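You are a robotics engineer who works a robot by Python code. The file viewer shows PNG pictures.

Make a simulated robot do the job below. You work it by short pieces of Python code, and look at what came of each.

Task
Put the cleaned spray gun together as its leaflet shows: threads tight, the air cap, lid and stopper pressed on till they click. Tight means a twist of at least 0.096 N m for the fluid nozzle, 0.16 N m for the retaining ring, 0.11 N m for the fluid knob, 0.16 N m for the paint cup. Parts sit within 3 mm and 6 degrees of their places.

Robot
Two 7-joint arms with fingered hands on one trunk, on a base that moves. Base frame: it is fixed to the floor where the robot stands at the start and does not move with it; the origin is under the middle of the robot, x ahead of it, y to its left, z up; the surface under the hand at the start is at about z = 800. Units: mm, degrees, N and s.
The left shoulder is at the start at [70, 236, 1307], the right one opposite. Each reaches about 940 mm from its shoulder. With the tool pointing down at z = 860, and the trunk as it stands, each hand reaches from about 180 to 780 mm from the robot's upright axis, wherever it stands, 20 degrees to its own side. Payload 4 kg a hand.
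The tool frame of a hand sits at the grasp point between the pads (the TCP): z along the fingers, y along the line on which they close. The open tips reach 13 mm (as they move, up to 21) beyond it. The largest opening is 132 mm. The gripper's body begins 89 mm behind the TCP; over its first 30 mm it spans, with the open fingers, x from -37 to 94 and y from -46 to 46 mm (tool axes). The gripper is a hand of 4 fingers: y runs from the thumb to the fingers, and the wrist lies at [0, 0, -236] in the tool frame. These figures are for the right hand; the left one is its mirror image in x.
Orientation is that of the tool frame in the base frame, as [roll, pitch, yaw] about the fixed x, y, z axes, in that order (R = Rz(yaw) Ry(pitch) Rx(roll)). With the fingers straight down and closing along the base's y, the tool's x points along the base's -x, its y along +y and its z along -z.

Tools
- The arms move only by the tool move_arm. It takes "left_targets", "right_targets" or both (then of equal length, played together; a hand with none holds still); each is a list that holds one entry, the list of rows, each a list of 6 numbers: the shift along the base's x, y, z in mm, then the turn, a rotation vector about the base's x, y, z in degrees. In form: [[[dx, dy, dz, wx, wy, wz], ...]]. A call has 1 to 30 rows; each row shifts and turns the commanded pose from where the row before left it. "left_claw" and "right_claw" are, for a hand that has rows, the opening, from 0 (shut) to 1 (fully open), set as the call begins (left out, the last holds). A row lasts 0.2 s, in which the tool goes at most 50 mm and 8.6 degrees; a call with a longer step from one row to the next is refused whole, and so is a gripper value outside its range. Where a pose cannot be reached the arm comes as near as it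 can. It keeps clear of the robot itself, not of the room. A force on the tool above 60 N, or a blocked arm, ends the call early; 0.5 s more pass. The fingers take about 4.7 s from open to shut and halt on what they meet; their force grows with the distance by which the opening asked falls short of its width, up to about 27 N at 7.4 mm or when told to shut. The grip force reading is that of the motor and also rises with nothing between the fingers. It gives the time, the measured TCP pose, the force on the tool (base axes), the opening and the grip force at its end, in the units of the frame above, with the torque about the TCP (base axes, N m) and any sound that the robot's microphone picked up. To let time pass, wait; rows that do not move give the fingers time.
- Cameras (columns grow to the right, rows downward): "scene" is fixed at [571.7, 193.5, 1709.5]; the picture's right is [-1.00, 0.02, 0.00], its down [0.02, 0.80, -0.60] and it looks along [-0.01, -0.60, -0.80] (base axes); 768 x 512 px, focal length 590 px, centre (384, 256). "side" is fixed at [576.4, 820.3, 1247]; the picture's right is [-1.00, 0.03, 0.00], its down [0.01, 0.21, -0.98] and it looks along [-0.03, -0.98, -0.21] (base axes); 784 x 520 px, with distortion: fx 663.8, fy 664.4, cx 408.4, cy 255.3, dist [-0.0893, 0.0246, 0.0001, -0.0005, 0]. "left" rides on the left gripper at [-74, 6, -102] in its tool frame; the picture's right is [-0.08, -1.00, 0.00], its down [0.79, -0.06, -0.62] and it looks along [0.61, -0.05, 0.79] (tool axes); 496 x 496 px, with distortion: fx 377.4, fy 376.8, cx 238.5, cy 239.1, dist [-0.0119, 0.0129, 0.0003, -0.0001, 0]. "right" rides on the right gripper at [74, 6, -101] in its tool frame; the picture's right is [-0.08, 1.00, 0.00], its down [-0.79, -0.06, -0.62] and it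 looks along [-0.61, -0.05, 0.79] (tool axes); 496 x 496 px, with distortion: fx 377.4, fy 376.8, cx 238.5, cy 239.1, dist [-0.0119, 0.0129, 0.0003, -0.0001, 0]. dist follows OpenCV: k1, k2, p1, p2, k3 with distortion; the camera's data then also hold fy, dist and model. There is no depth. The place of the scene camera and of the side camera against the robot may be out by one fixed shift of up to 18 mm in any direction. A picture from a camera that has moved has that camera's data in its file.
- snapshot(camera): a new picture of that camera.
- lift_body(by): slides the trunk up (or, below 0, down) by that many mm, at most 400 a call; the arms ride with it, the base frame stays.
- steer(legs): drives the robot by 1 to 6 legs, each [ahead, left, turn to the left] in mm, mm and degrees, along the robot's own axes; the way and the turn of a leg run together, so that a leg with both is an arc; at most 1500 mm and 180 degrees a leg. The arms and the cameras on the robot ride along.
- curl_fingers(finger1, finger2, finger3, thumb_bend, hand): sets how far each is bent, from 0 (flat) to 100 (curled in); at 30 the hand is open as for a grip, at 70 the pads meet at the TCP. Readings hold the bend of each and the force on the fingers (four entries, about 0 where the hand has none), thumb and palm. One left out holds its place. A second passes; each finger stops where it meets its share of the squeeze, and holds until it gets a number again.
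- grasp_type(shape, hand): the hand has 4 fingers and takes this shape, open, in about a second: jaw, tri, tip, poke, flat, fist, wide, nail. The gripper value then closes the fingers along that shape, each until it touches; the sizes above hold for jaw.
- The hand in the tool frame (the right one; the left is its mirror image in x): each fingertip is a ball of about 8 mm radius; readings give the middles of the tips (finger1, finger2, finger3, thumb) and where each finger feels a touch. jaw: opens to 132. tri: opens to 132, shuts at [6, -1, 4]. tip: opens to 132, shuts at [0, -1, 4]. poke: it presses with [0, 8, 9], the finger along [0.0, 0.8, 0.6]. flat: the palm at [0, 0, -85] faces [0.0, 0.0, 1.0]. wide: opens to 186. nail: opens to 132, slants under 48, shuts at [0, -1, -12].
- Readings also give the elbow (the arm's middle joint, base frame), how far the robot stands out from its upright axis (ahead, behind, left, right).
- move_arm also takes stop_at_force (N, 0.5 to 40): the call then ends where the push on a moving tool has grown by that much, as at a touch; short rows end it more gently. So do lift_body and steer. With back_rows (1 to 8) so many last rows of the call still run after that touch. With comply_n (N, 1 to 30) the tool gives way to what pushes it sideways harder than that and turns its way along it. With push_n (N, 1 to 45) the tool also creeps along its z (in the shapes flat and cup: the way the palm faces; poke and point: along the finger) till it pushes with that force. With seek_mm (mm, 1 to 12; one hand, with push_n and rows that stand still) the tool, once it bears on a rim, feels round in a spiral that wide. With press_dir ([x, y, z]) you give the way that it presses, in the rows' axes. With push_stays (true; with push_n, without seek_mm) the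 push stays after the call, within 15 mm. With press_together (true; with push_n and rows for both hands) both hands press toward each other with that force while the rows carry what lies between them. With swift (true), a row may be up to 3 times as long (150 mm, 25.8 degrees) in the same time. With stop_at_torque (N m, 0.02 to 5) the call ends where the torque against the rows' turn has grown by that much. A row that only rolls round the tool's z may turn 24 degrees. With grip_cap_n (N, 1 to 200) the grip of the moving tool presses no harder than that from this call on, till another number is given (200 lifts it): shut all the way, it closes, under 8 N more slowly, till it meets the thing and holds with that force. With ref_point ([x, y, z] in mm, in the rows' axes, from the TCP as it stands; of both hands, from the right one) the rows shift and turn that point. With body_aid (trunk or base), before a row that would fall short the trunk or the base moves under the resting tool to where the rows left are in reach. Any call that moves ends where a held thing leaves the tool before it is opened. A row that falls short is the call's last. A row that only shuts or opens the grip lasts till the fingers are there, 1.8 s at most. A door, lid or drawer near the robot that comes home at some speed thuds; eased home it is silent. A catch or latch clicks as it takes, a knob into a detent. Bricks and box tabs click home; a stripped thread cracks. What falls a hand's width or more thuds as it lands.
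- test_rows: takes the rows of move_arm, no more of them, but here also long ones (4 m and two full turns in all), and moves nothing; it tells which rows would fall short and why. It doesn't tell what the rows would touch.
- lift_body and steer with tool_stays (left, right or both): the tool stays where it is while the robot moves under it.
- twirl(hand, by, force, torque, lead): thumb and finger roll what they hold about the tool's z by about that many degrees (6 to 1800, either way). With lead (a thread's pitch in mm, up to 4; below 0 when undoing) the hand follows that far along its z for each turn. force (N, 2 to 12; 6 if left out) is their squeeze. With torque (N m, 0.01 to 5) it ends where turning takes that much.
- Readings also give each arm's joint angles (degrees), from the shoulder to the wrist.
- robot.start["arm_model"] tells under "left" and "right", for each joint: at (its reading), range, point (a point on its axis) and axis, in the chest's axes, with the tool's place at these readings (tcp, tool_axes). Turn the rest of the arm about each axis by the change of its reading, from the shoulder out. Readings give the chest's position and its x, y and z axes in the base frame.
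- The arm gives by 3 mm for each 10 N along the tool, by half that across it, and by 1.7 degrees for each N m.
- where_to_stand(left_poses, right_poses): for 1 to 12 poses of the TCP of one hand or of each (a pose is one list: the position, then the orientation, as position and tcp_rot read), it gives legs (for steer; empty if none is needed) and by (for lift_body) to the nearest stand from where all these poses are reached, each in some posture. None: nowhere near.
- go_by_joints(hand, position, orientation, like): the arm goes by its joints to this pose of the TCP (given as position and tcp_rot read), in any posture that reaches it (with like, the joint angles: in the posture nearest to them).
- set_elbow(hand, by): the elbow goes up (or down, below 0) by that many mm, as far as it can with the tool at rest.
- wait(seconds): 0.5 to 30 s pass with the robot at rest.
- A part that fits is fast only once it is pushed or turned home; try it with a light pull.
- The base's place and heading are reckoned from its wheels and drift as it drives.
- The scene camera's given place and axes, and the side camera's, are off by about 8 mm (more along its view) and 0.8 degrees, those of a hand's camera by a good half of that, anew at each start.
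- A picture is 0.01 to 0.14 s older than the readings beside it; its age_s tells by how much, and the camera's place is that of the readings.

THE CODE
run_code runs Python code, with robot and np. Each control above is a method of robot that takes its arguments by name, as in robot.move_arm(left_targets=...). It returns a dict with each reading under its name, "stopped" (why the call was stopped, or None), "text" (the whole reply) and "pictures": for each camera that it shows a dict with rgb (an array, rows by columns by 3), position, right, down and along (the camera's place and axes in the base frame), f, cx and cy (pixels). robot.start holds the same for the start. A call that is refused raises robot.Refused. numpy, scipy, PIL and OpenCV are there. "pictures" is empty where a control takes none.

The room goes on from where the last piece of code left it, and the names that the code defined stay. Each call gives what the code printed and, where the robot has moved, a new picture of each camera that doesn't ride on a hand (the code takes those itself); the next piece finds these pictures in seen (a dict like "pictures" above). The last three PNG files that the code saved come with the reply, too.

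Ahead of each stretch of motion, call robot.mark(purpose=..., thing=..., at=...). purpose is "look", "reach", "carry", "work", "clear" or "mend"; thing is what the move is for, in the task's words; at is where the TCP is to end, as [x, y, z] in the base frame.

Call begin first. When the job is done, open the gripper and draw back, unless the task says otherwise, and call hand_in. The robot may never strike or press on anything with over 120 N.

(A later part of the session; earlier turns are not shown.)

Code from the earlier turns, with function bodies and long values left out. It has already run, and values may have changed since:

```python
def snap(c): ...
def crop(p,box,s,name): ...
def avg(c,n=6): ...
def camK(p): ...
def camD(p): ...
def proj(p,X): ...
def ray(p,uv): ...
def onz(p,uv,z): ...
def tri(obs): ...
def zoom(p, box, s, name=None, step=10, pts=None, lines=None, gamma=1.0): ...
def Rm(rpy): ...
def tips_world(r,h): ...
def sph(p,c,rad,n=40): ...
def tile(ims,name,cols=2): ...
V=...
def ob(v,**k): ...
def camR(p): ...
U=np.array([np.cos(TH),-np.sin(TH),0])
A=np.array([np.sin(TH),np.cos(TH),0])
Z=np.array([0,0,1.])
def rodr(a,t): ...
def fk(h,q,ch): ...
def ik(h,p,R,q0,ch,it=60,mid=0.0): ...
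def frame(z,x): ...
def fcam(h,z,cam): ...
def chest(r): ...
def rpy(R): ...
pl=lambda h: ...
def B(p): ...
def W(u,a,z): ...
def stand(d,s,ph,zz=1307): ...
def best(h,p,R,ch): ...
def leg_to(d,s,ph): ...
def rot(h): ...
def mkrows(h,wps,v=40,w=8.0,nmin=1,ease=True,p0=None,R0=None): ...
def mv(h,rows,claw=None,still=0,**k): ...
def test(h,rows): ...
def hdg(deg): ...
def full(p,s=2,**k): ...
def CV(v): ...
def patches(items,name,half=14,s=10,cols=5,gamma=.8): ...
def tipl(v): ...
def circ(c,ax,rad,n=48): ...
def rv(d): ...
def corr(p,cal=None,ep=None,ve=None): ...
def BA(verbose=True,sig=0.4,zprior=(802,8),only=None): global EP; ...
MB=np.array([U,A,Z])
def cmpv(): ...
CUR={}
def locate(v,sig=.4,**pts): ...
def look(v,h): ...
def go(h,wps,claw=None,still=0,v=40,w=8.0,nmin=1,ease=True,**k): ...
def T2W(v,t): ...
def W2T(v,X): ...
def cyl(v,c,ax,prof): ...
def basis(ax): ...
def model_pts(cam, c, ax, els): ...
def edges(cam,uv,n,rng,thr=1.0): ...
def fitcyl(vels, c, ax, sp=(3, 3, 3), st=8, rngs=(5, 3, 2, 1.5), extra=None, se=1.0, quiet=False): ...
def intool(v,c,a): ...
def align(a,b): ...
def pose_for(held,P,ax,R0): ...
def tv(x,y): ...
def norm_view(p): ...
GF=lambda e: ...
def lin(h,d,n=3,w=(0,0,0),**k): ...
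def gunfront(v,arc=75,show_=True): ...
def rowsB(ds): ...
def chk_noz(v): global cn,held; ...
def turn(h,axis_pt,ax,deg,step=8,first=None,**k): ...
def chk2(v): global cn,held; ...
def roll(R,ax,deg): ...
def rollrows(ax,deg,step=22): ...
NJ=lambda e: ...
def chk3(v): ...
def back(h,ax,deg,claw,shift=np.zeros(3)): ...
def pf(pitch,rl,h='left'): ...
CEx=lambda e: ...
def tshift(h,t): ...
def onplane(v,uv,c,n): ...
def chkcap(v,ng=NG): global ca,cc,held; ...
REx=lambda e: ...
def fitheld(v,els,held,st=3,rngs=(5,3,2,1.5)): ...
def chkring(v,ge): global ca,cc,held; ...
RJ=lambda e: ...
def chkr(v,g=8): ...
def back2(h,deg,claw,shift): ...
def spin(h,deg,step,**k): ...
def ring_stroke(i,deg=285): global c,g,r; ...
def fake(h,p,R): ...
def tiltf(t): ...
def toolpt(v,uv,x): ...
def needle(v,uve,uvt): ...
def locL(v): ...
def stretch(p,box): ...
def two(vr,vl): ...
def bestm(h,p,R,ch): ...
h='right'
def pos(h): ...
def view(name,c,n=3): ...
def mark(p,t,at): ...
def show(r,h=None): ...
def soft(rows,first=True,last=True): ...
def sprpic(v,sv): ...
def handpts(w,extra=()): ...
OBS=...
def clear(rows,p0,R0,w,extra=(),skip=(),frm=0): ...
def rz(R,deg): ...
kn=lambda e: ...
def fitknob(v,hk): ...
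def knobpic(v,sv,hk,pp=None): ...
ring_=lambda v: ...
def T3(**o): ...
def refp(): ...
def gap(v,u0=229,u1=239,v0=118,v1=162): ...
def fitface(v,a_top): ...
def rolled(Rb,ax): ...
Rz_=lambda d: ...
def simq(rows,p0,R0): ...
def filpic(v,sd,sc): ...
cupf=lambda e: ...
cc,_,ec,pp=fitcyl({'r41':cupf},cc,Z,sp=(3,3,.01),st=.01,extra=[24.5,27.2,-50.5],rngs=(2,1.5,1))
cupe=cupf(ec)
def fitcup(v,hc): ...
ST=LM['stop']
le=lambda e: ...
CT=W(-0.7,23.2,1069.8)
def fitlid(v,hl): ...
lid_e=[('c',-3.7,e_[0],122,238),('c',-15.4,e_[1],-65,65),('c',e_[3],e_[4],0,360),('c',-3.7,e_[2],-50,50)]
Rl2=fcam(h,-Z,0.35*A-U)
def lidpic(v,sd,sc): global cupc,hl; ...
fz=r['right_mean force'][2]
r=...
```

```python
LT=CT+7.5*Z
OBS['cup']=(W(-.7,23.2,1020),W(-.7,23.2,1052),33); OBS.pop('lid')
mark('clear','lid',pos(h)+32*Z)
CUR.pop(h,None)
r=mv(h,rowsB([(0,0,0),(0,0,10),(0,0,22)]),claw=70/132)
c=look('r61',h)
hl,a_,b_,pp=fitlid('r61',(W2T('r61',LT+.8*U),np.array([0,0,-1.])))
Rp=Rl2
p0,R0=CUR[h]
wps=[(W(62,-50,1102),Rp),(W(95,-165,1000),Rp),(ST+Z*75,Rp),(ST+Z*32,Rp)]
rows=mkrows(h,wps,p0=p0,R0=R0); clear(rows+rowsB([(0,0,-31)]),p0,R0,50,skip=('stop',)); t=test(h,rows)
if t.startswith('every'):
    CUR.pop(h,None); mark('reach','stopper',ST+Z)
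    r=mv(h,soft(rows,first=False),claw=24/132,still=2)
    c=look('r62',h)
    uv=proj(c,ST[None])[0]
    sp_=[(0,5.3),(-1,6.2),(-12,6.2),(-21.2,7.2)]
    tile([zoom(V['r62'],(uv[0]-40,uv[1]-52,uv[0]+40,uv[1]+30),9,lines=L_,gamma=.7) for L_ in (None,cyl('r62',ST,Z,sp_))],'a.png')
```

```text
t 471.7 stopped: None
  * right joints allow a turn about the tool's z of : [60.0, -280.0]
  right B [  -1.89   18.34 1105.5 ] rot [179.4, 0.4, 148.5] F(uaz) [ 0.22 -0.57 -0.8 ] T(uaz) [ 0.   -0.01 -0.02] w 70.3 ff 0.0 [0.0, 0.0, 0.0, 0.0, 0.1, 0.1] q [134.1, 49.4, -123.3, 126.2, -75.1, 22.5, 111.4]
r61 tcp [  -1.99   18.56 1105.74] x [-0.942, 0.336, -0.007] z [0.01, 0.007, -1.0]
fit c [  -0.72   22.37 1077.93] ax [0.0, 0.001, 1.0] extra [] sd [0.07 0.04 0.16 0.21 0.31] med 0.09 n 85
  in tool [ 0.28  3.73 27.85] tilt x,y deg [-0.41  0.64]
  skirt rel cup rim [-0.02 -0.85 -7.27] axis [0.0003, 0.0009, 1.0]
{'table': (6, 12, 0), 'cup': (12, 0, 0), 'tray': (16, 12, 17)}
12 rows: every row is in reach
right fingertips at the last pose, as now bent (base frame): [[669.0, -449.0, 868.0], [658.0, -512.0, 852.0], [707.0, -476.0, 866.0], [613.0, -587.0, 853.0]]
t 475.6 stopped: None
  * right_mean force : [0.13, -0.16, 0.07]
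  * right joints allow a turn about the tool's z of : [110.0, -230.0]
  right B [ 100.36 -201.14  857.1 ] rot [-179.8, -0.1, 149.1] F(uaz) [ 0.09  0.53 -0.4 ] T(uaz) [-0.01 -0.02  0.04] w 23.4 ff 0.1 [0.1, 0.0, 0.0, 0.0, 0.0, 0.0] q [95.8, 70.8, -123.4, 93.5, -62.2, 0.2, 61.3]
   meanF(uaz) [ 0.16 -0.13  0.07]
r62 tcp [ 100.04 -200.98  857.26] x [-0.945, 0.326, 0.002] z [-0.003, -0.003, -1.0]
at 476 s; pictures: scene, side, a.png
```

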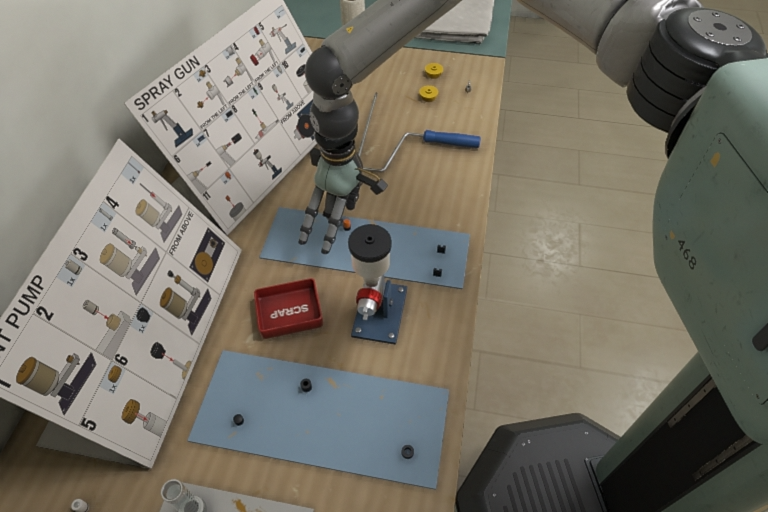

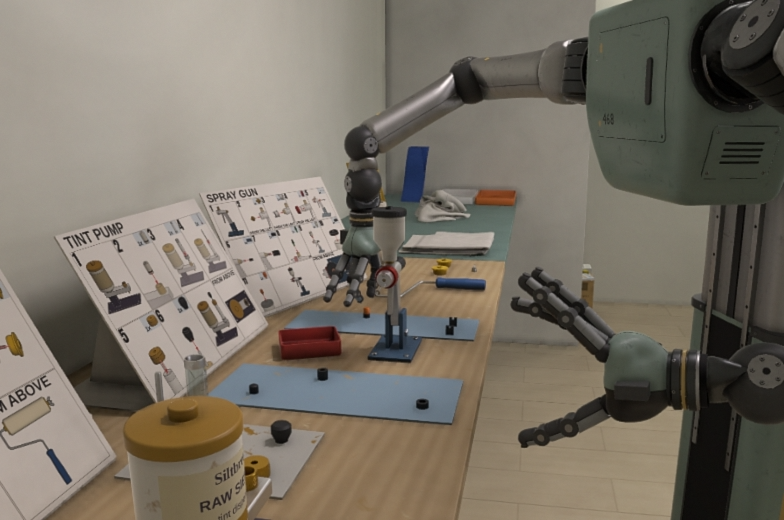

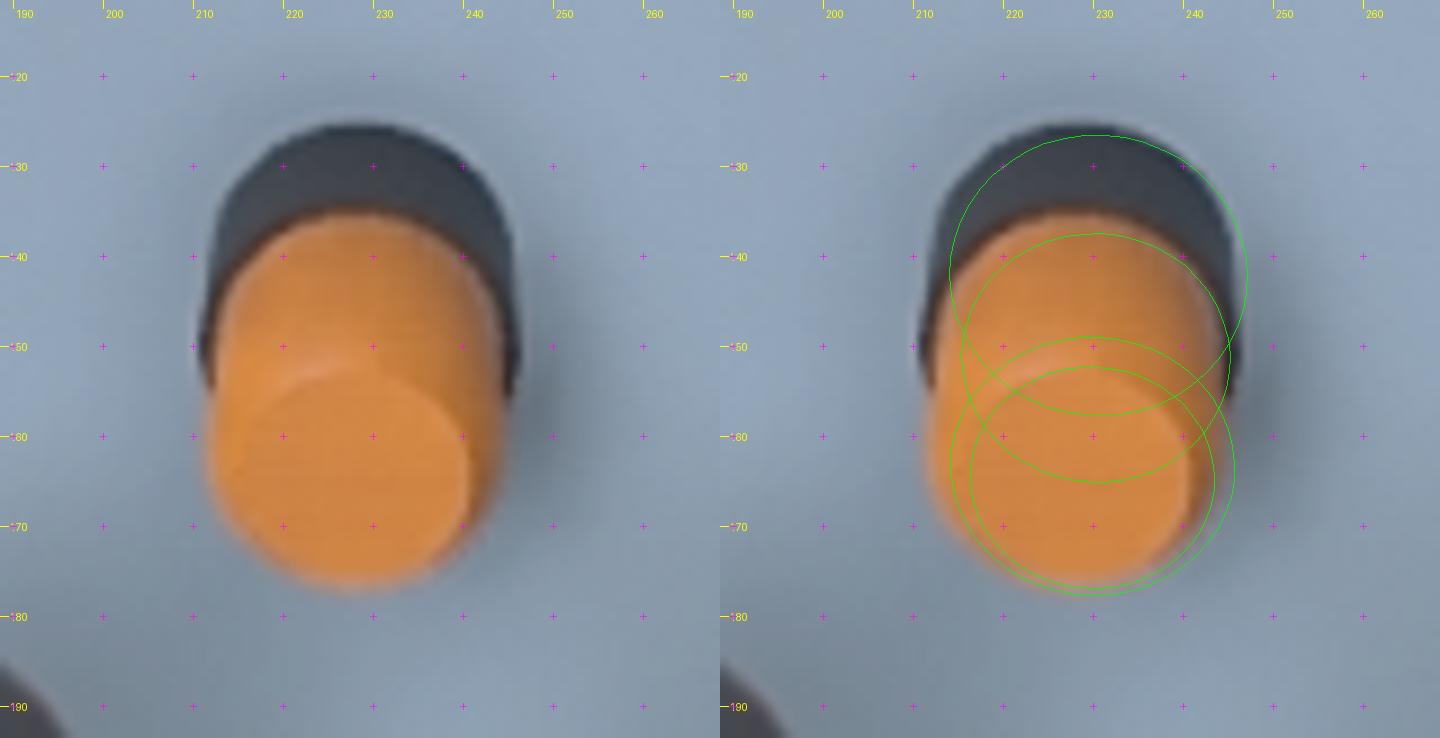

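```python
ste=lambda e:[('c',0,e[0],115,245),('c',-12.3,e[1],-80,80),('c',-21.2,e[2],-85,85)]
cs,_,es,pp=fitcyl({'r62':ste},onz(CV('r62'),(228,164.5),ST[2]),Z,sp=(3,3,.01),st=.01,extra=[5.4,6.6,7.3],rngs=(3,2,1))
r=go(h,[(cs+0.2*Z+Rp@np.array([0,0.5,0])+np.array([0.1,0.4,0])@MB,Rp)],v=13,still=2)
c=look('r63',h)
st_e=ste(es)
cs2,_,_,pp=fitcyl({'r63':st_e},cs,Z,sp=(3,3,.01),st=.01,rngs=(6,4,2,1)); intool('r63',cs2,Z)
zoom(V['r63'],(175,145,300,245),8,'a.png',pts=pp['r63'],gamma=.7); print(r['right_fingertips'])
```

```text
fit c [  98.91 -204.01  824.63] ax [-0.0, 0.0, 1.0] extra [5.68 6.56 7.33] sd [0.09 0.05 0.01 0.01 0.01 0.1  0.08 0.07] med 0.04 n 56
t 476.9 stopped: None
  * right_mean force : [0.29, 0.02, 0.33]
  * right joints allow a turn about the tool's z of : [110.0, -240.0]
  right B [  99.73 -203.01  824.6 ] rot [179.7, 0.0, 148.5] F(uaz) [ 0.18  0.14 -0.5 ] T(uaz) [-0.01 -0.03 -0.02] w 23.4 ff 0.1 [0.0, 0.0, 0.0, 0.0, 0.0, 0.0] q [91.0, 69.5, -123.7, 90.8, -56.9, 0.1, 60.8]
   meanF(uaz) [0.28 0.08 0.33]
r63 tcp [  99.41 -203.26  825.06] x [-0.942, 0.335, 0.002] z [0.001, 0.007, -1.0]
fit c [  99.47 -203.62  824.63] ax [0.0, 0.0, 1.0] extra [] sd [0.03 0.04 0.01 0.01 0.01] med 0.22 n 57
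  in tool [-0.18 -0.32  0.43] tilt x,y deg [0.09 0.37]
[[22.8, 96.5, -8.1], [-0.7, 20.1, 4.6], [-22.7, 102.4, -12.1], [0.0, -21.6, 3.2]]
at 477 s; pictures: scene, side, a.png
```

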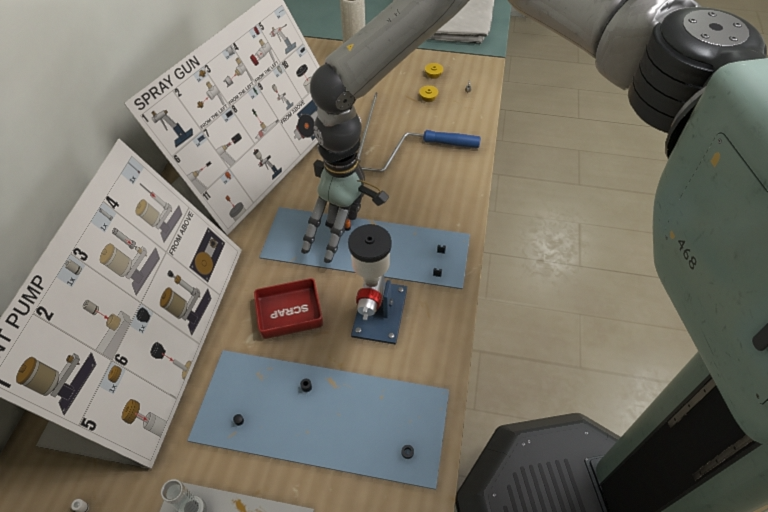

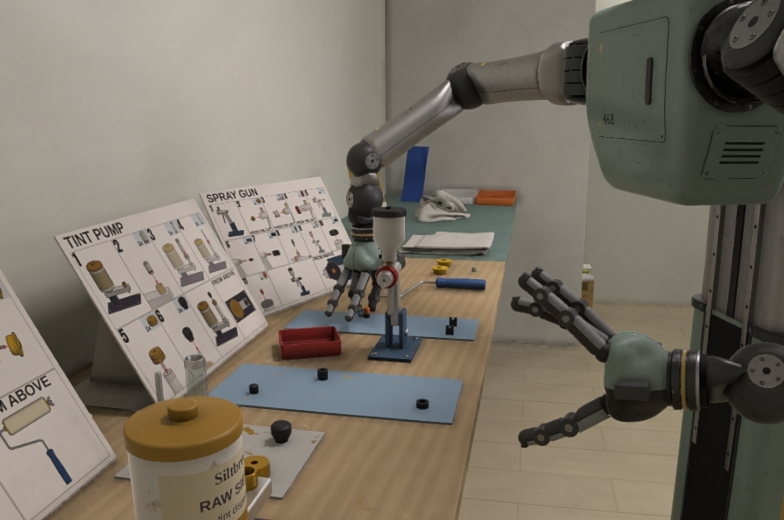

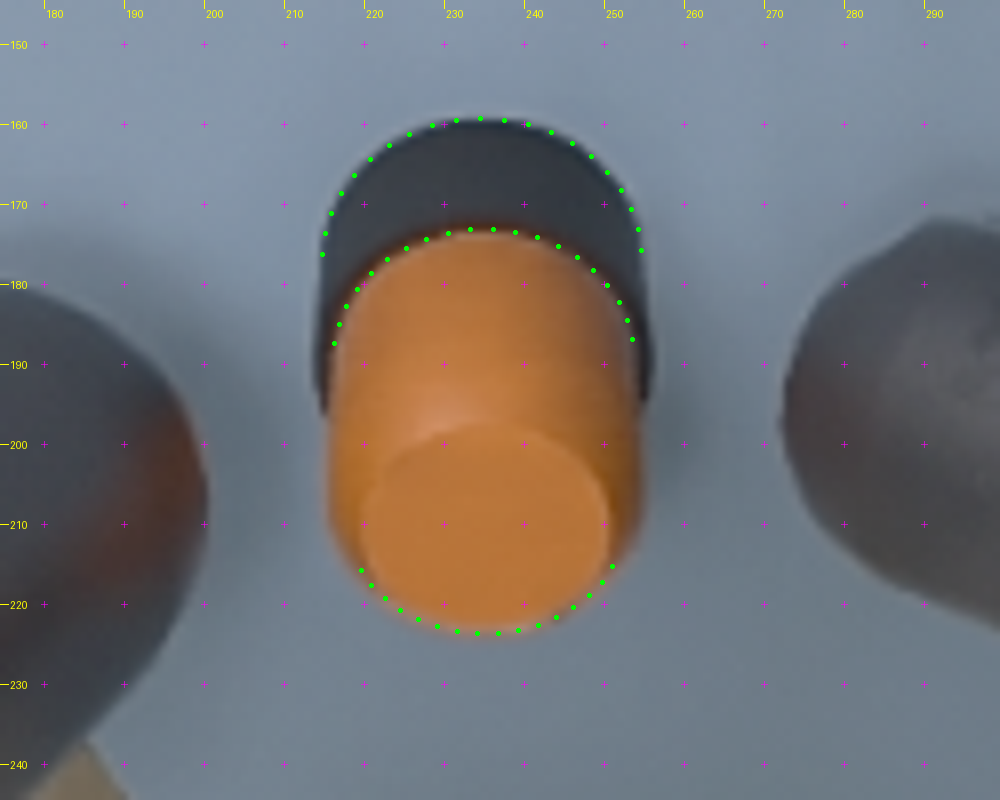

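```python
CUR.pop(h,None)
r=mv(h,rowsB([(0,0,-0.2)]),claw=0,still=4,grip_cap_n=12)
print(r['right_fingertips'])
c=look('r64',h)
st_h=[('c',0,es[0],125,235),('c',-12.3,es[1],-60,60)]
def fitst(v,hs):
    Rt=CV(v)['Rt']; a_,b_,_,pp=fitcyl({v:st_h},T2W(v,hs[0]),Rt@hs[1],sp=(2,2,.5),st=4,rngs=(5,3,2,1))
    o=intool(v,a_,b_); return o,a_,b_,pp[v]
hs0,_,_,_=fitst('r63',(W2T('r63',cs2),np.array([0,0,-1.])))
hs,a_,b_,pp=fitst('r64',hs0)
zoom(V['r64'],(175,145,300,245),8,'a.png',pts=pp,gamma=.7)
```

```text
t 479.2 stopped: None
  * right_mean force : [-0.06, -0.2, -0.12]
  * right_touch : [None, [-0.3, 4.6, 5.3], None, [0.6, -7.1, 3.1]]
  * right joints allow a turn about the tool's z of : [110.0, -240.0]
  right B [  99.71 -202.91  824.1 ] rot [179.7, 0.0, 148.5] F(uaz) [-0.62 -0.44 -0.5 ] T(uaz) [-0.    0.01  0.  ] w 9.4 ff 11.8 [0.1, 10.1, 0.0, 0.1, 10.0, 0.0] q [90.9, 69.5, -123.7, 90.8, -56.8, 0.1, 60.8]
   meanF(uaz) [-0.02 -0.21 -0.12]
[[22.8, 81.5, 2.3], [0.1, 11.1, 4.9], [-22.7, 77.7, 3.5], [-0.4, -13.8, 2.7]]
r64 tcp [  99.4  -203.21  824.62] x [-0.942, 0.335, 0.002] z [0.001, 0.006, -1.0]
fit c [  99.4  -203.38  824.56] ax [-0.018, 0.031, 0.999] extra [] sd [0.39 0.2  0.49 1.17 0.88] med 0.1 n 27
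  in tool [-0.03 -0.12  0.5 ] tilt x,y deg [1.65 1.71]
fit c [  99.93 -204.23  824.15] ax [0.016, 0.012, 1.0] extra [] sd [0.4  0.25 0.48 1.33 1.24] med 0.15 n 28
  in tool [-0.84 -0.79  0.46] tilt x,y deg [-0.54  1.31]
at 479 s; pictures: scene, side, a.png
```

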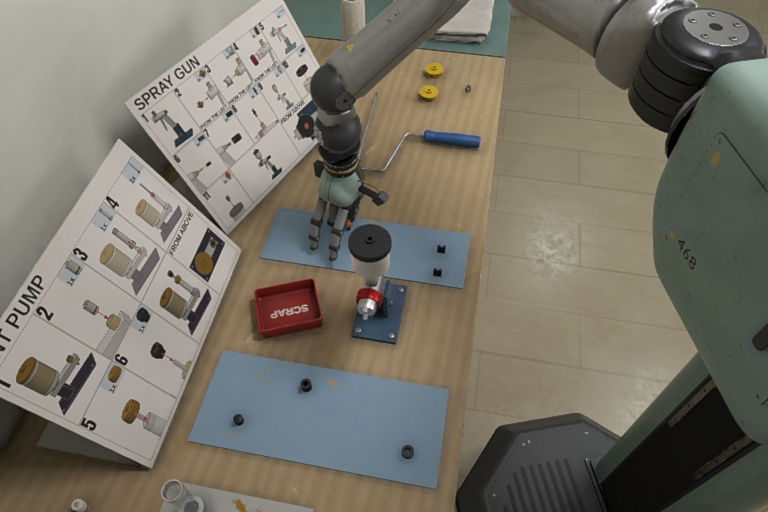

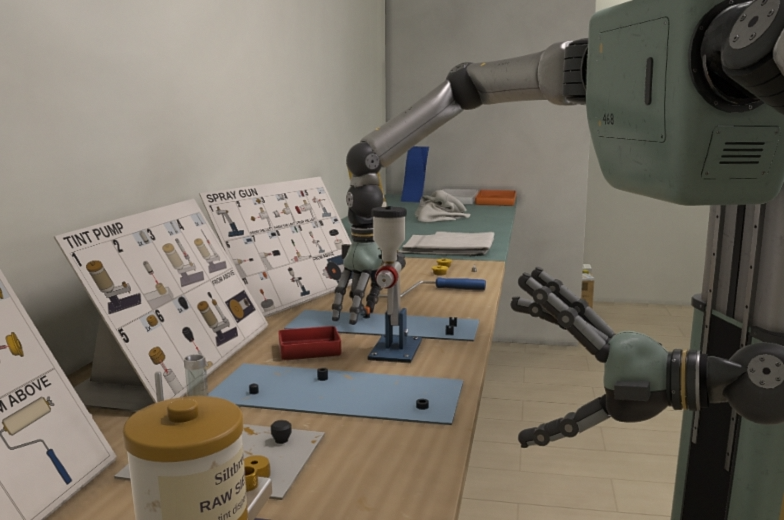

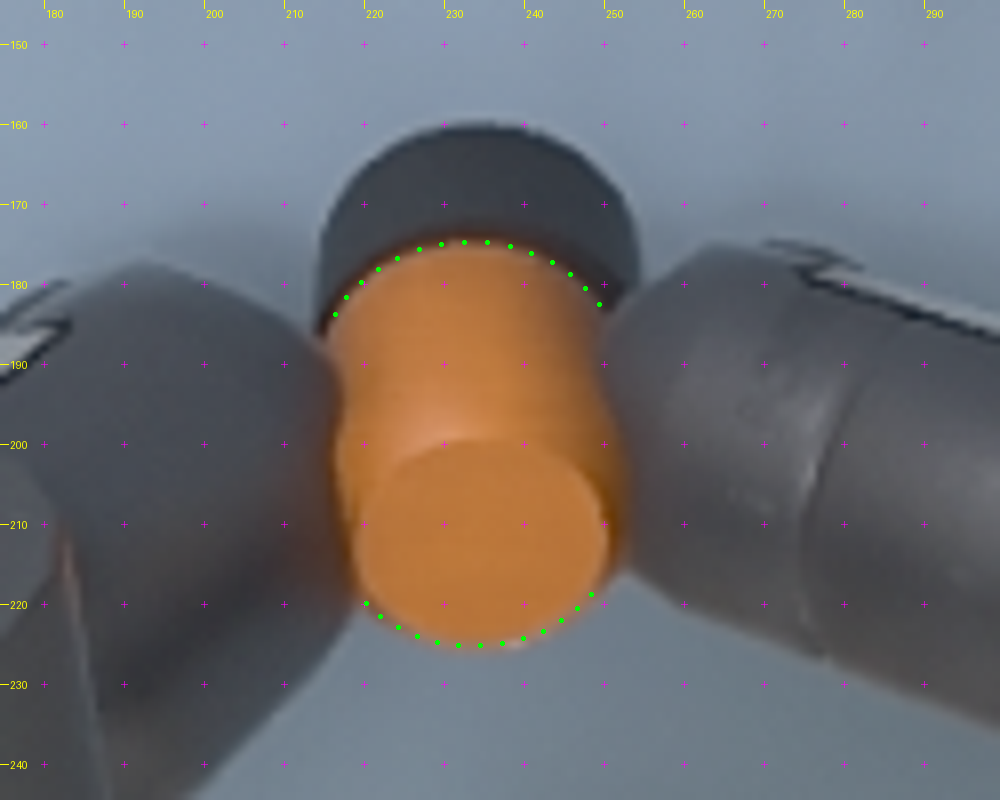

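```python
hs=(np.array([-0.5,-0.7,0.0]),np.array([0,0,-1.]))
p1_,R1=pose_for(hs,LT+0.5*U-0.3*A+Z*28,Z,Rp)
p0,R0=CUR.pop(h)
pre=rowsB([(0,0,3),(0,0,6),(0,0,9)])
wps=[(p0+Z*70,R0),(W(92,-160,1005),R1),(W(55,-45,1116),R1),(p1_+np.array([6,-7,15])@MB,R1),(p1_,R1)]
rows=pre+soft(mkrows(h,wps,p0=p0+18*Z,R0=R0,v=38),first=False); clear(rows,p0,R0,10,extra=[(0,0,18,4)],skip=('stop',)); t=test(h,rows)
if t.startswith('every'):
    mark('carry','stopper',p1_-15*Z)
    r=mv(h,rows,still=2)
    c=look('r65',h); view('sd42','side',6); view('sc42','scene',6)
    lid_f=[('c',-15.4,lid_e[1][2],-70,70),('c',-3.7,lid_e[3][2],-50,50),('c',-3.7,lid_e[0][2],165,195)]
    def stpic(v,sd,sc,els=None):
        global hs,lidc
        hs,a_,b_,pp=fitst(v,hs)
        lidc,_,_,p2=fitcyl({v:els or lid_f[:2]},LT+.5*U,Z,sp=(3,3,.01),st=.01,rngs=(6,4,2,1))
        print('  top rel hole',MB@(a_-lidc),'head bottom',MB@(a_-12.3*b_-lidc),'axis',(MB@b_).round(3).tolist())
        zoom(V[v],(135,65,335,260),5,'a.png',pts=np.vstack([pp,p2[v]]),gamma=.7,lines=cyl(v,lidc,Z,[(0,3.6),(-3.7,6.9)]))
        LL=lambda vv:cyl(vv,a_-lidc+LT,b_,[(0,5),(-12.3,6.5),(-20,3.3)])+cyl(vv,LT,Z,[(0,3.6)])
        ims=[]
        for vv in(sd,sc):
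            uv=proj(CV(vv),LT[None])[0]
            for L_ in (None,LL(vv)): ims.append(zoom(V[vv],(uv[0]-16,uv[1]-24,uv[0]+16,uv[1]+12),14,gamma=.7,lines=L_))
        tile(ims,'b.png',cols=4)
    stpic('r65','sd42','sc42')
```

```text
{'table': (0, 0, 20), 'cup': (-2, 16, 20), 'tray': (16, 0, 17)}
17 rows: every row is in reach
right fingertips at the last pose, as now bent (base frame): [[606.0, -226.0, 1103.0], [589.0, -298.0, 1100.0], [644.0, -253.0, 1102.0], [577.0, -320.0, 1102.0]]
t 483.8 stopped: None
  * right_mean force : [0.0, 0.04, 0.03]
  * right_touch : [None, [0.6, 3.8, 4.6], None, [0.9, -7.7, 3.4]]
  * right joints allow a turn about the tool's z of : [60.0, -280.0]
  right B [  -0.3    24.39 1103.5 ] rot [-179.8, -0.2, 148.9] F(uaz) [-0.44  0.62  0.6 ] T(uaz) [0.02 0.01 0.  ] w 9.4 ff 12.0 [0.0, 10.1, 0.0, 0.1, 10.1, 0.0] q [133.6, 47.8, -123.5, 125.0, -74.7, 23.3, 111.2]
   meanF(uaz) [-0.01  0.04  0.03]
r65 tcp [  -0.33   24.27 1103.58] x [-0.944, 0.33, 0.003] z [-0.004, -0.002, -1.0]
fit c [   0.37   23.51 1103.65] ax [0.064, 0.027, 0.998] extra [] sd [0.42 0.24 0.49 1.51 1.24] med 0.17 n 27
  in tool [-0.9  -0.48 -0.07] tilt x,y deg [-2.79  2.45]
fit c [  -0.62   22.85 1077.3 ] ax [-0.0, 0.0, 1.0] extra [] sd [0.05 0.06 0.01 0.01 0.01] med 0.11 n 25
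  top rel hole [ 0.99  0.66 26.35] head bottom [ 0.2   0.33 14.08] axis [0.064, 0.027, 0.998]
at 484 s; pictures: scene, side, a.png, b.png
```

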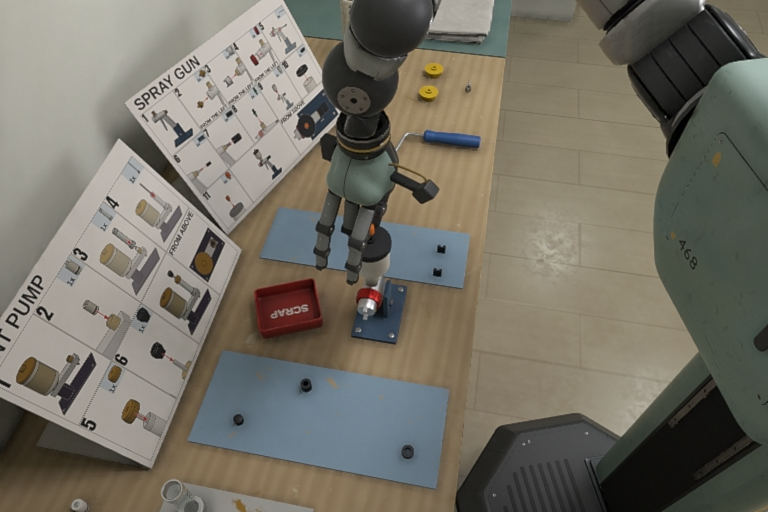

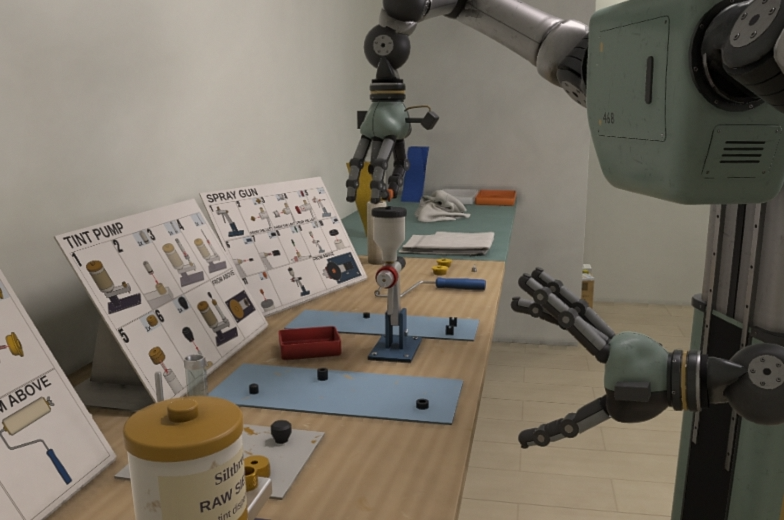

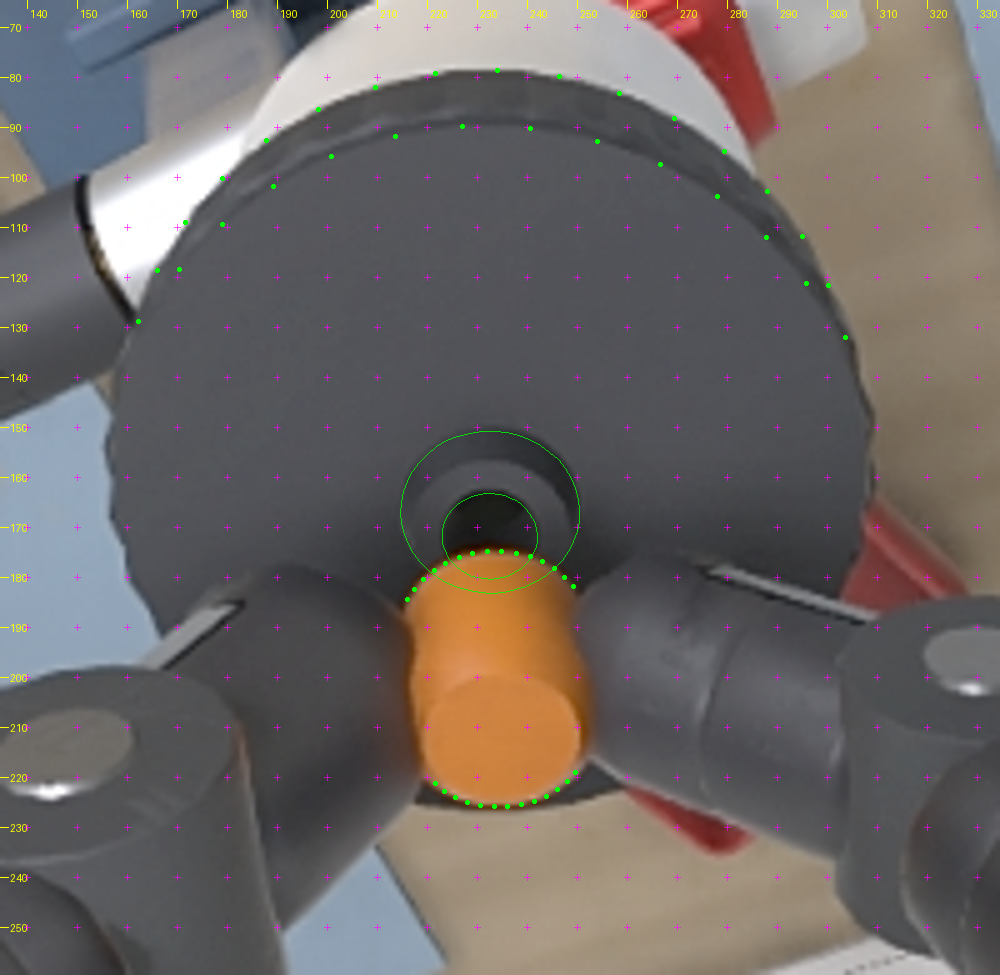

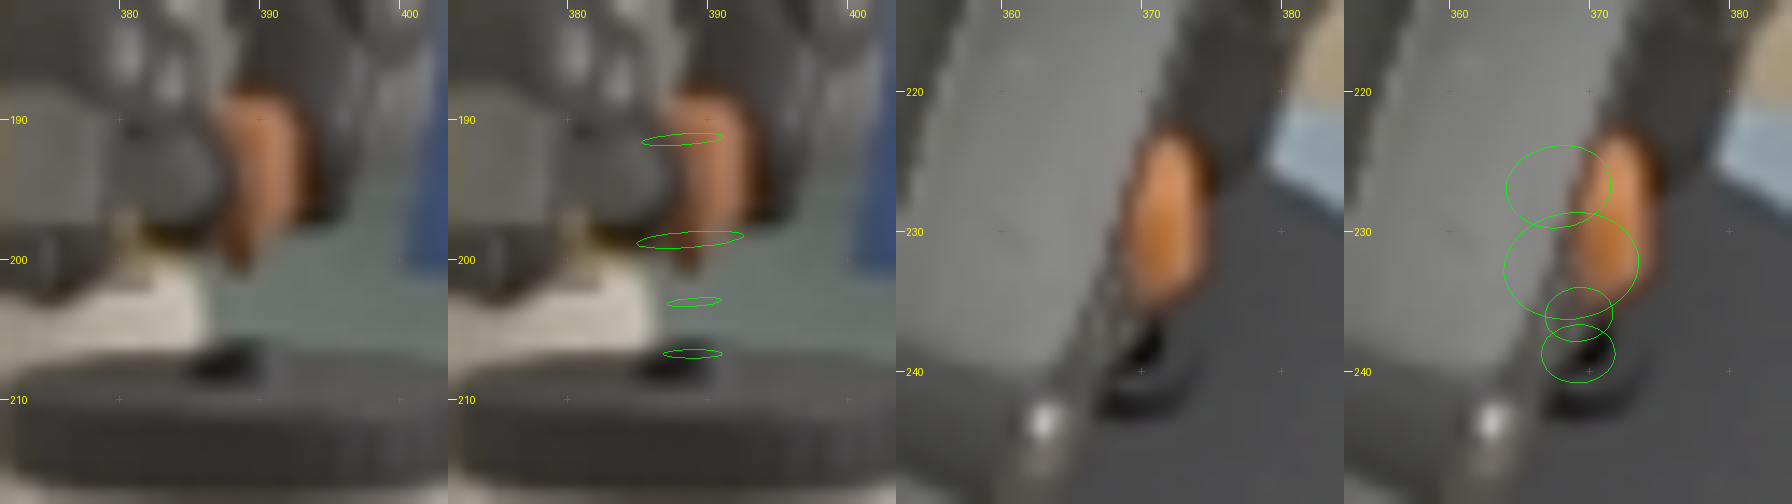

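```python
els=lid_f[:2]+[('c',-3.7,lid_e[0][2],160,171),('c',-3.7,lid_e[0][2],189,200),('c',0,3.65,-70,70),('c',-3.7,6.9,-70,70)]
l2,_,_,pp=fitcyl({'r65':els},lidc,Z,sp=(3,3,3),st=.01,rngs=(2,1.5,1)); print(W2T('r65',l2))
tf=[('c',0,5.15,-70,70),('c',0,es[0],125,235),('c',-12.3,es[1],-60,60)]
for v,z0 in (('r62',32.6),('r63',0.3),('r64',-0.1),('r65',-0.1)):
    a_,b_,_,pp=fitcyl({v:tf},T2W(v,np.array([-.3,-.6 if v!='r62' else -3.2,z0])),Z,sp=(2,2,.01),st=6,rngs=(3,2,1),quiet=True); t,at=intool(v,a_,b_); print('   bottom',t-12.3*at)
g=V['sd42']['rgb'].astype(float)@np.array([.299,.587,.114])
im=np.clip((g-40)*2.2,0,255).astype(np.uint8)
tile([zoom(np.dstack([im]*3),(376,182,402,214),22,step=2)]+[zoom(V[v],(205,165,265,235),10,gamma=.8) for v in('r64','r65')],'a.png',cols=3)
```

```text
fit c [  -0.42   22.78 1076.33] ax [-0.0, 0.0, 1.0] extra [] sd [0.07 0.05 0.2  0.01 0.01] med 0.21 n 63
[-0.48 -1.34 27.25]
  in tool [-0.3  -3.14 32.6 ] tilt x,y deg [-2.13 -0.47]
   bottom [ 0.15 -3.04 44.89]
  in tool [-0.65 -0.33  0.3 ] tilt x,y deg [-2.86  0.38]
   bottom [-0.04 -0.42 12.59]
  in tool [-0.93 -0.59 -0.1 ] tilt x,y deg [-3.22  2.03]
   bottom [-0.24 -1.02 12.17]
  in tool [-0.94 -0.52 -0.1 ] tilt x,y deg [-3.24  2.23]
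   bottom [-0.24 -0.99 12.17]
at 484 s; pictures: a.png
```

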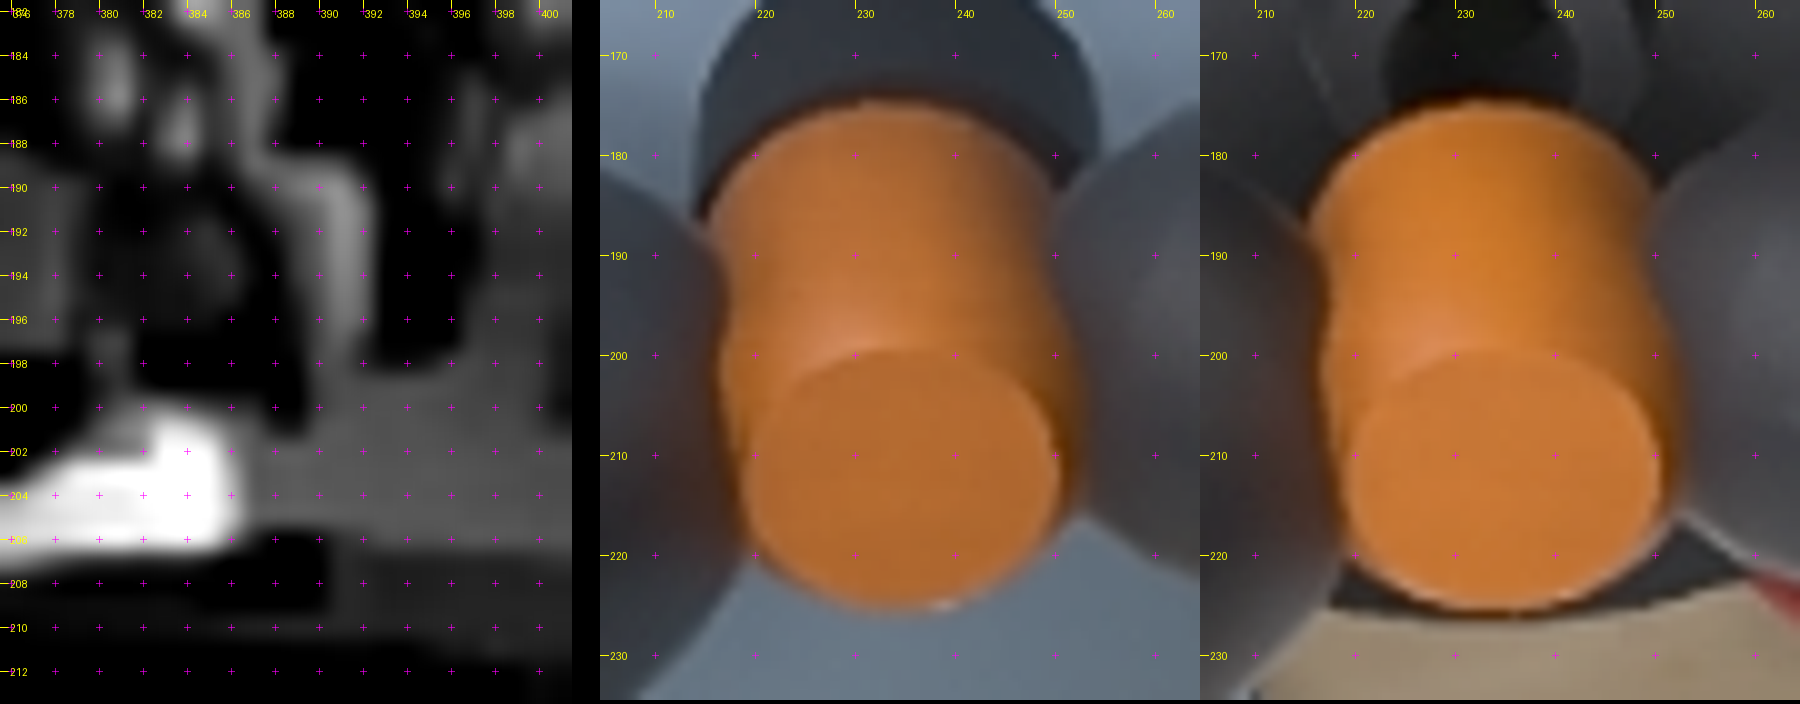

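```python
CUR.pop(h,None)
r=mv(h,rowsB([(0,0,-2),(0,0,-2.5)]+[(0,0,-1.3)]*11),stop_at_force=3)
c=look('r66',h); view('sd43','side',6); view('sc43','scene',6)
def stchk(v,zguess):
    els=lid_f[:2]+[('c',-3.7,lid_e[0][2],168,192)]
    l2,_,_,p2=fitcyl({v:els},T2W(v,np.array([-.5,-1.2,zguess])),Z,sp=(3,3,3),st=.01,rngs=(6,4,2,1),quiet=True)
    a_,b_,_,pp=fitcyl({v:tf},l2+Z*(W2T(v,l2)[2]+1),Z+0.045*(U-.35*A),sp=(.5,.5,3),st=2,rngs=(6,4,2,1),quiet=True)
    print('hole in tool',W2T(v,l2),'top in tool',W2T(v,a_),'top rel hole',MB@(a_-l2),'axis',(MB@b_).round(3).tolist())
    zoom(V[v],(135,65,335,270),5,'a.png',pts=np.vstack([pp[v],p2[v]]),gamma=.7)
stchk('r66',B(c['tcp'])[2]-1076.8)
tile([zoom(V[v],(368,184,410,222),16,gamma=.7) for v in('sd42','sd43')],'b.png')
```

```text
t 486.9 stopped: stopped in row 13 (right hand): the force on the tool changed by as much as was asked; the commanded pose now lies on the row's line, as far along as the tool got
  * right_touch : [None, [0.3, 5.9, 5.1], None, [1.3, -7.0, 2.5]]
  * right joints allow a turn about the tool's z of : [60.0, -280.0]
  * heard : snap
  * stopped in row 13 (right hand) : the force on the tool changed by as much as was asked; the commanded pose now lies on the row's line, as far along as the tool got
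  right B [   1.66   24.29 1089.5 ] rot [-179.8, -0.2, 148.9] F(uaz) [-0.91 -1.01 -0.9 ] T(uaz) [ 0.01 -0.03 -0.02] w 9.4 ff 12.3 [0.1, 10.3, 0.0, 0.0, 10.1, 0.1] q [131.5, 48.1, -124.0, 125.2, -73.8, 21.1, 111.3]
r66 tcp [   1.33   23.81 1090.77] x [-0.944, 0.329, 0.003] z [-0.004, -0.002, -1.0]
hole in tool [ 0.24 -0.76 11.7 ] top in tool [-1.12 -0.54  0.52] top rel hole [ 1.4  -0.22 11.18] axis [0.079, -0.001, 0.997]
at 487 s; pictures: scene, side, a.png, b.png
```

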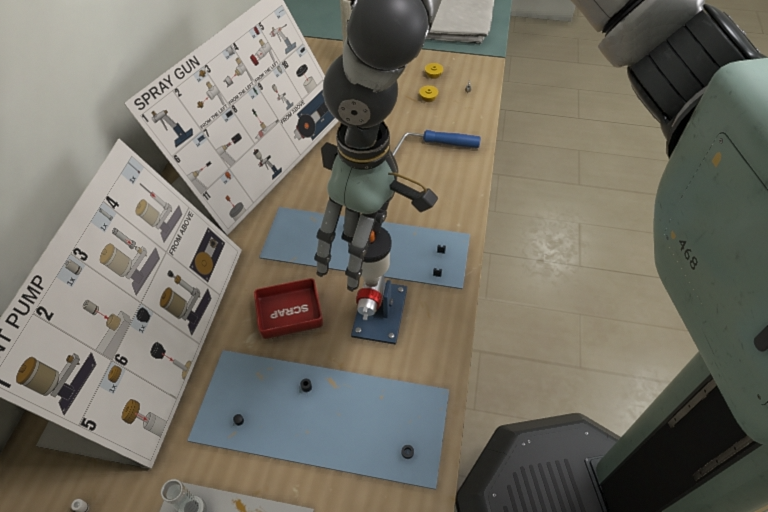

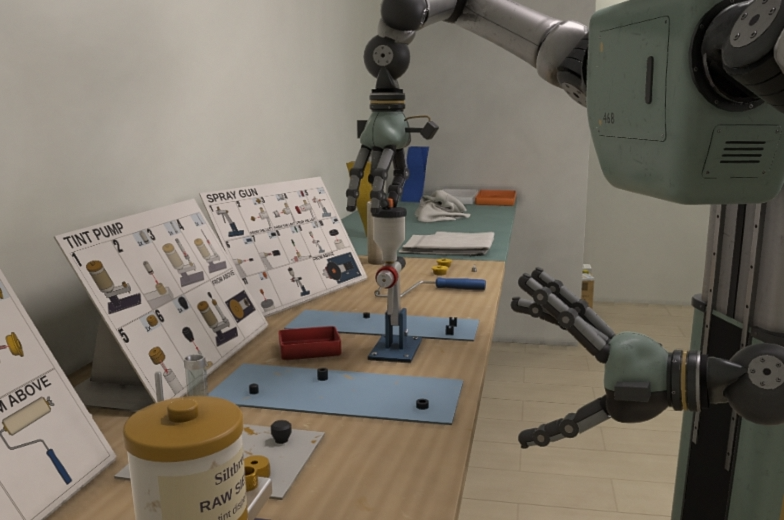

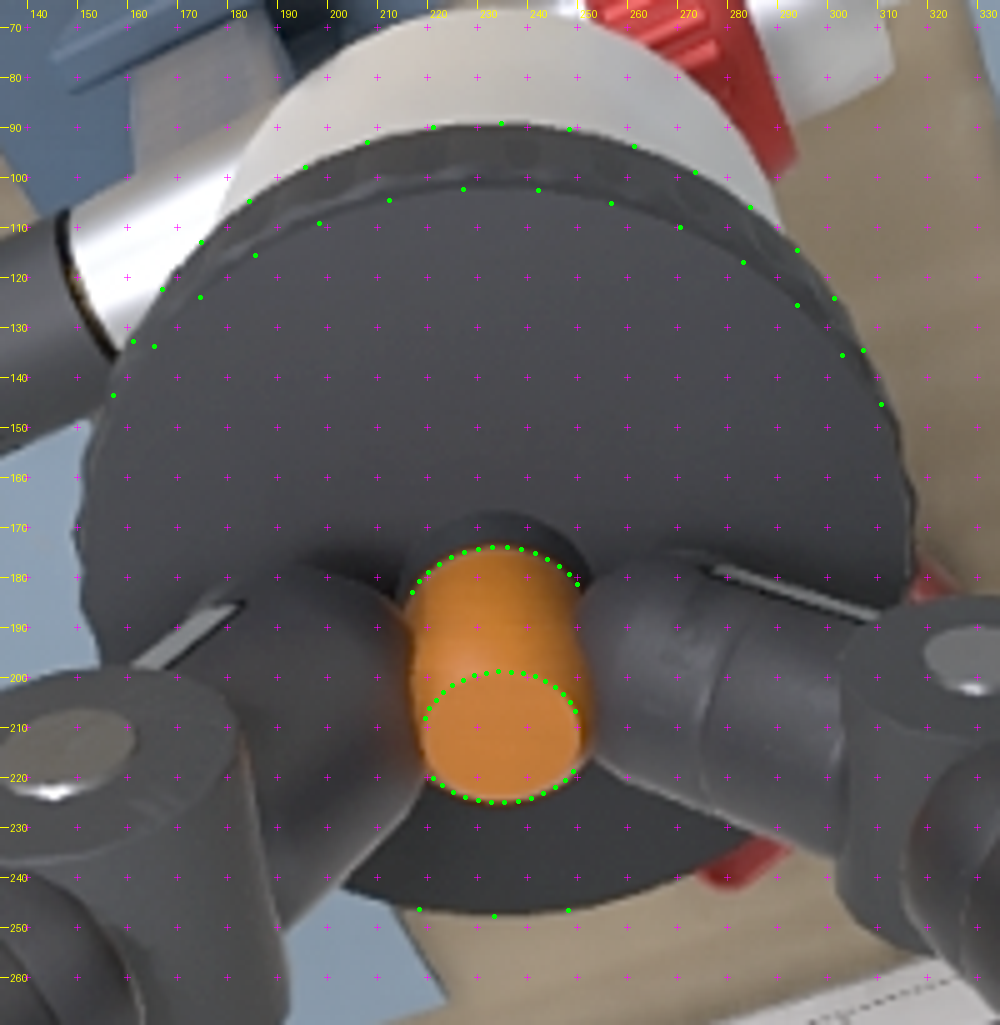

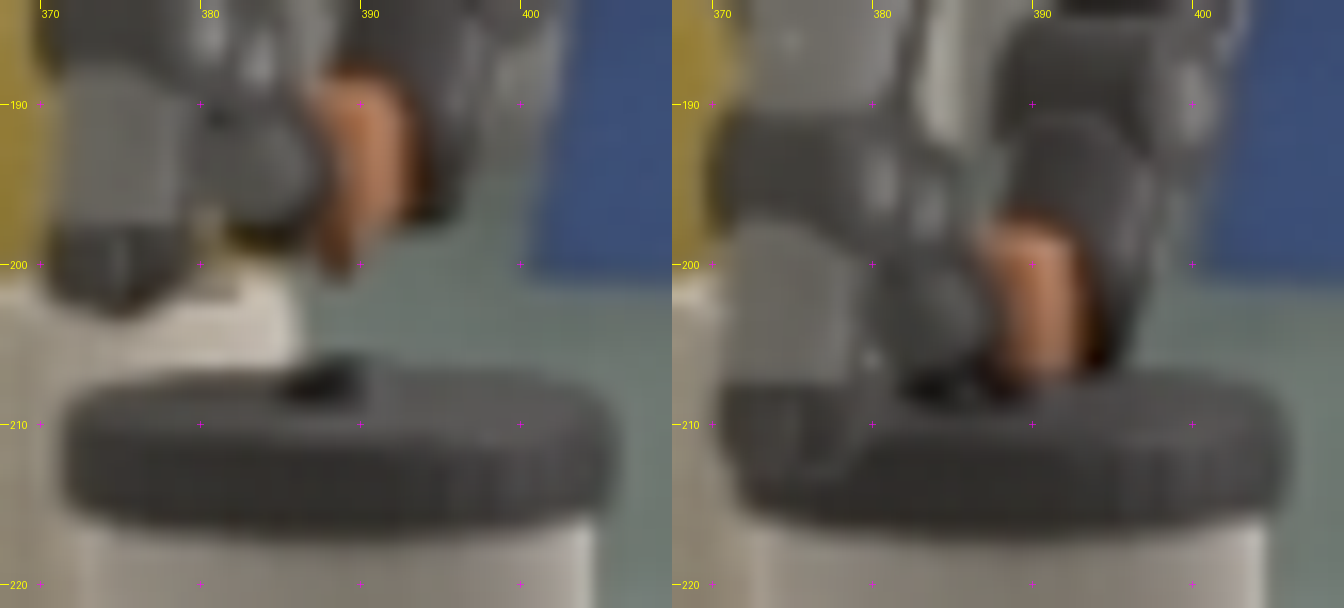

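```python
mark('work','stopper',pos(h))
CUR.pop(h,None)
r=mv(h,rowsB([(0,0,-0.9)]*3),still=2); f1=r['right_mean force'][2]
dz=min(f1/1.7+0.8,4.5)
r=mv(h,rowsB([(0,0,dz/3)]*3),still=3); f2=r['right_mean force'][2]
print(f1,f2,dz)
c=look('r67',h); stchk('r67',12.5)
```

```text
t 488.0 stopped: None
  * right_mean force : [-0.61, -0.83, 3.77]
  * right_touch : [None, [0.9, 5.8, 5.4], None, [0.8, -6.8, 3.1]]
  * right joints allow a turn about the tool's z of : [60.0, -280.0]
  right B [   1.15   24.29 1086.9 ] rot [-179.8, -0.1, 148.9] F(uaz) [-1.11 -1.05  4.1 ] T(uaz) [-0.04  0.03  0.02] w 9.4 ff 11.9 [0.0, 10.5, 0.0, 0.0, 11.8, 0.1] q [131.4, 48.0, -123.9, 125.2, -73.7, 20.9, 111.4]
   meanF(uaz) [-0.43 -0.94  3.77]
t 489.3 stopped: None
  * right_mean force : [-1.49, -0.93, -2.7]
  * right_touch : [None, [-0.2, 5.2, 4.9], None, [0.5, -7.4, 3.0]]
  * right joints allow a turn about the tool's z of : [60.0, -280.0]
  right B [   1.4    24.55 1090.8 ] rot [-179.8, -0.2, 148.9] F(uaz) [-1.21 -1.07 -1.9 ] T(uaz) [ 0.02  0.   -0.02] w 9.2 ff 12.0 [0.0, 9.7, 0.1, 0.0, 10.9, 0.0] q [131.5, 48.0, -123.8, 125.2, -73.9, 21.1, 111.4]
   meanF(uaz) [-1.27 -1.22 -2.7 ]
3.77 -2.7 3.0176470588235293
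r67 tcp [   1.21   24.14 1091.62] x [-0.944, 0.329, 0.003] z [-0.004, -0.002, -1.0]
hole in tool [ 0.21 -1.04 11.85] top in tool [-1.12 -0.76  0.74] top rel hole [ 1.38 -0.16 11.11] axis [0.077, 0.003, 0.997]
at 489 s; pictures: scene, side, a.png
```

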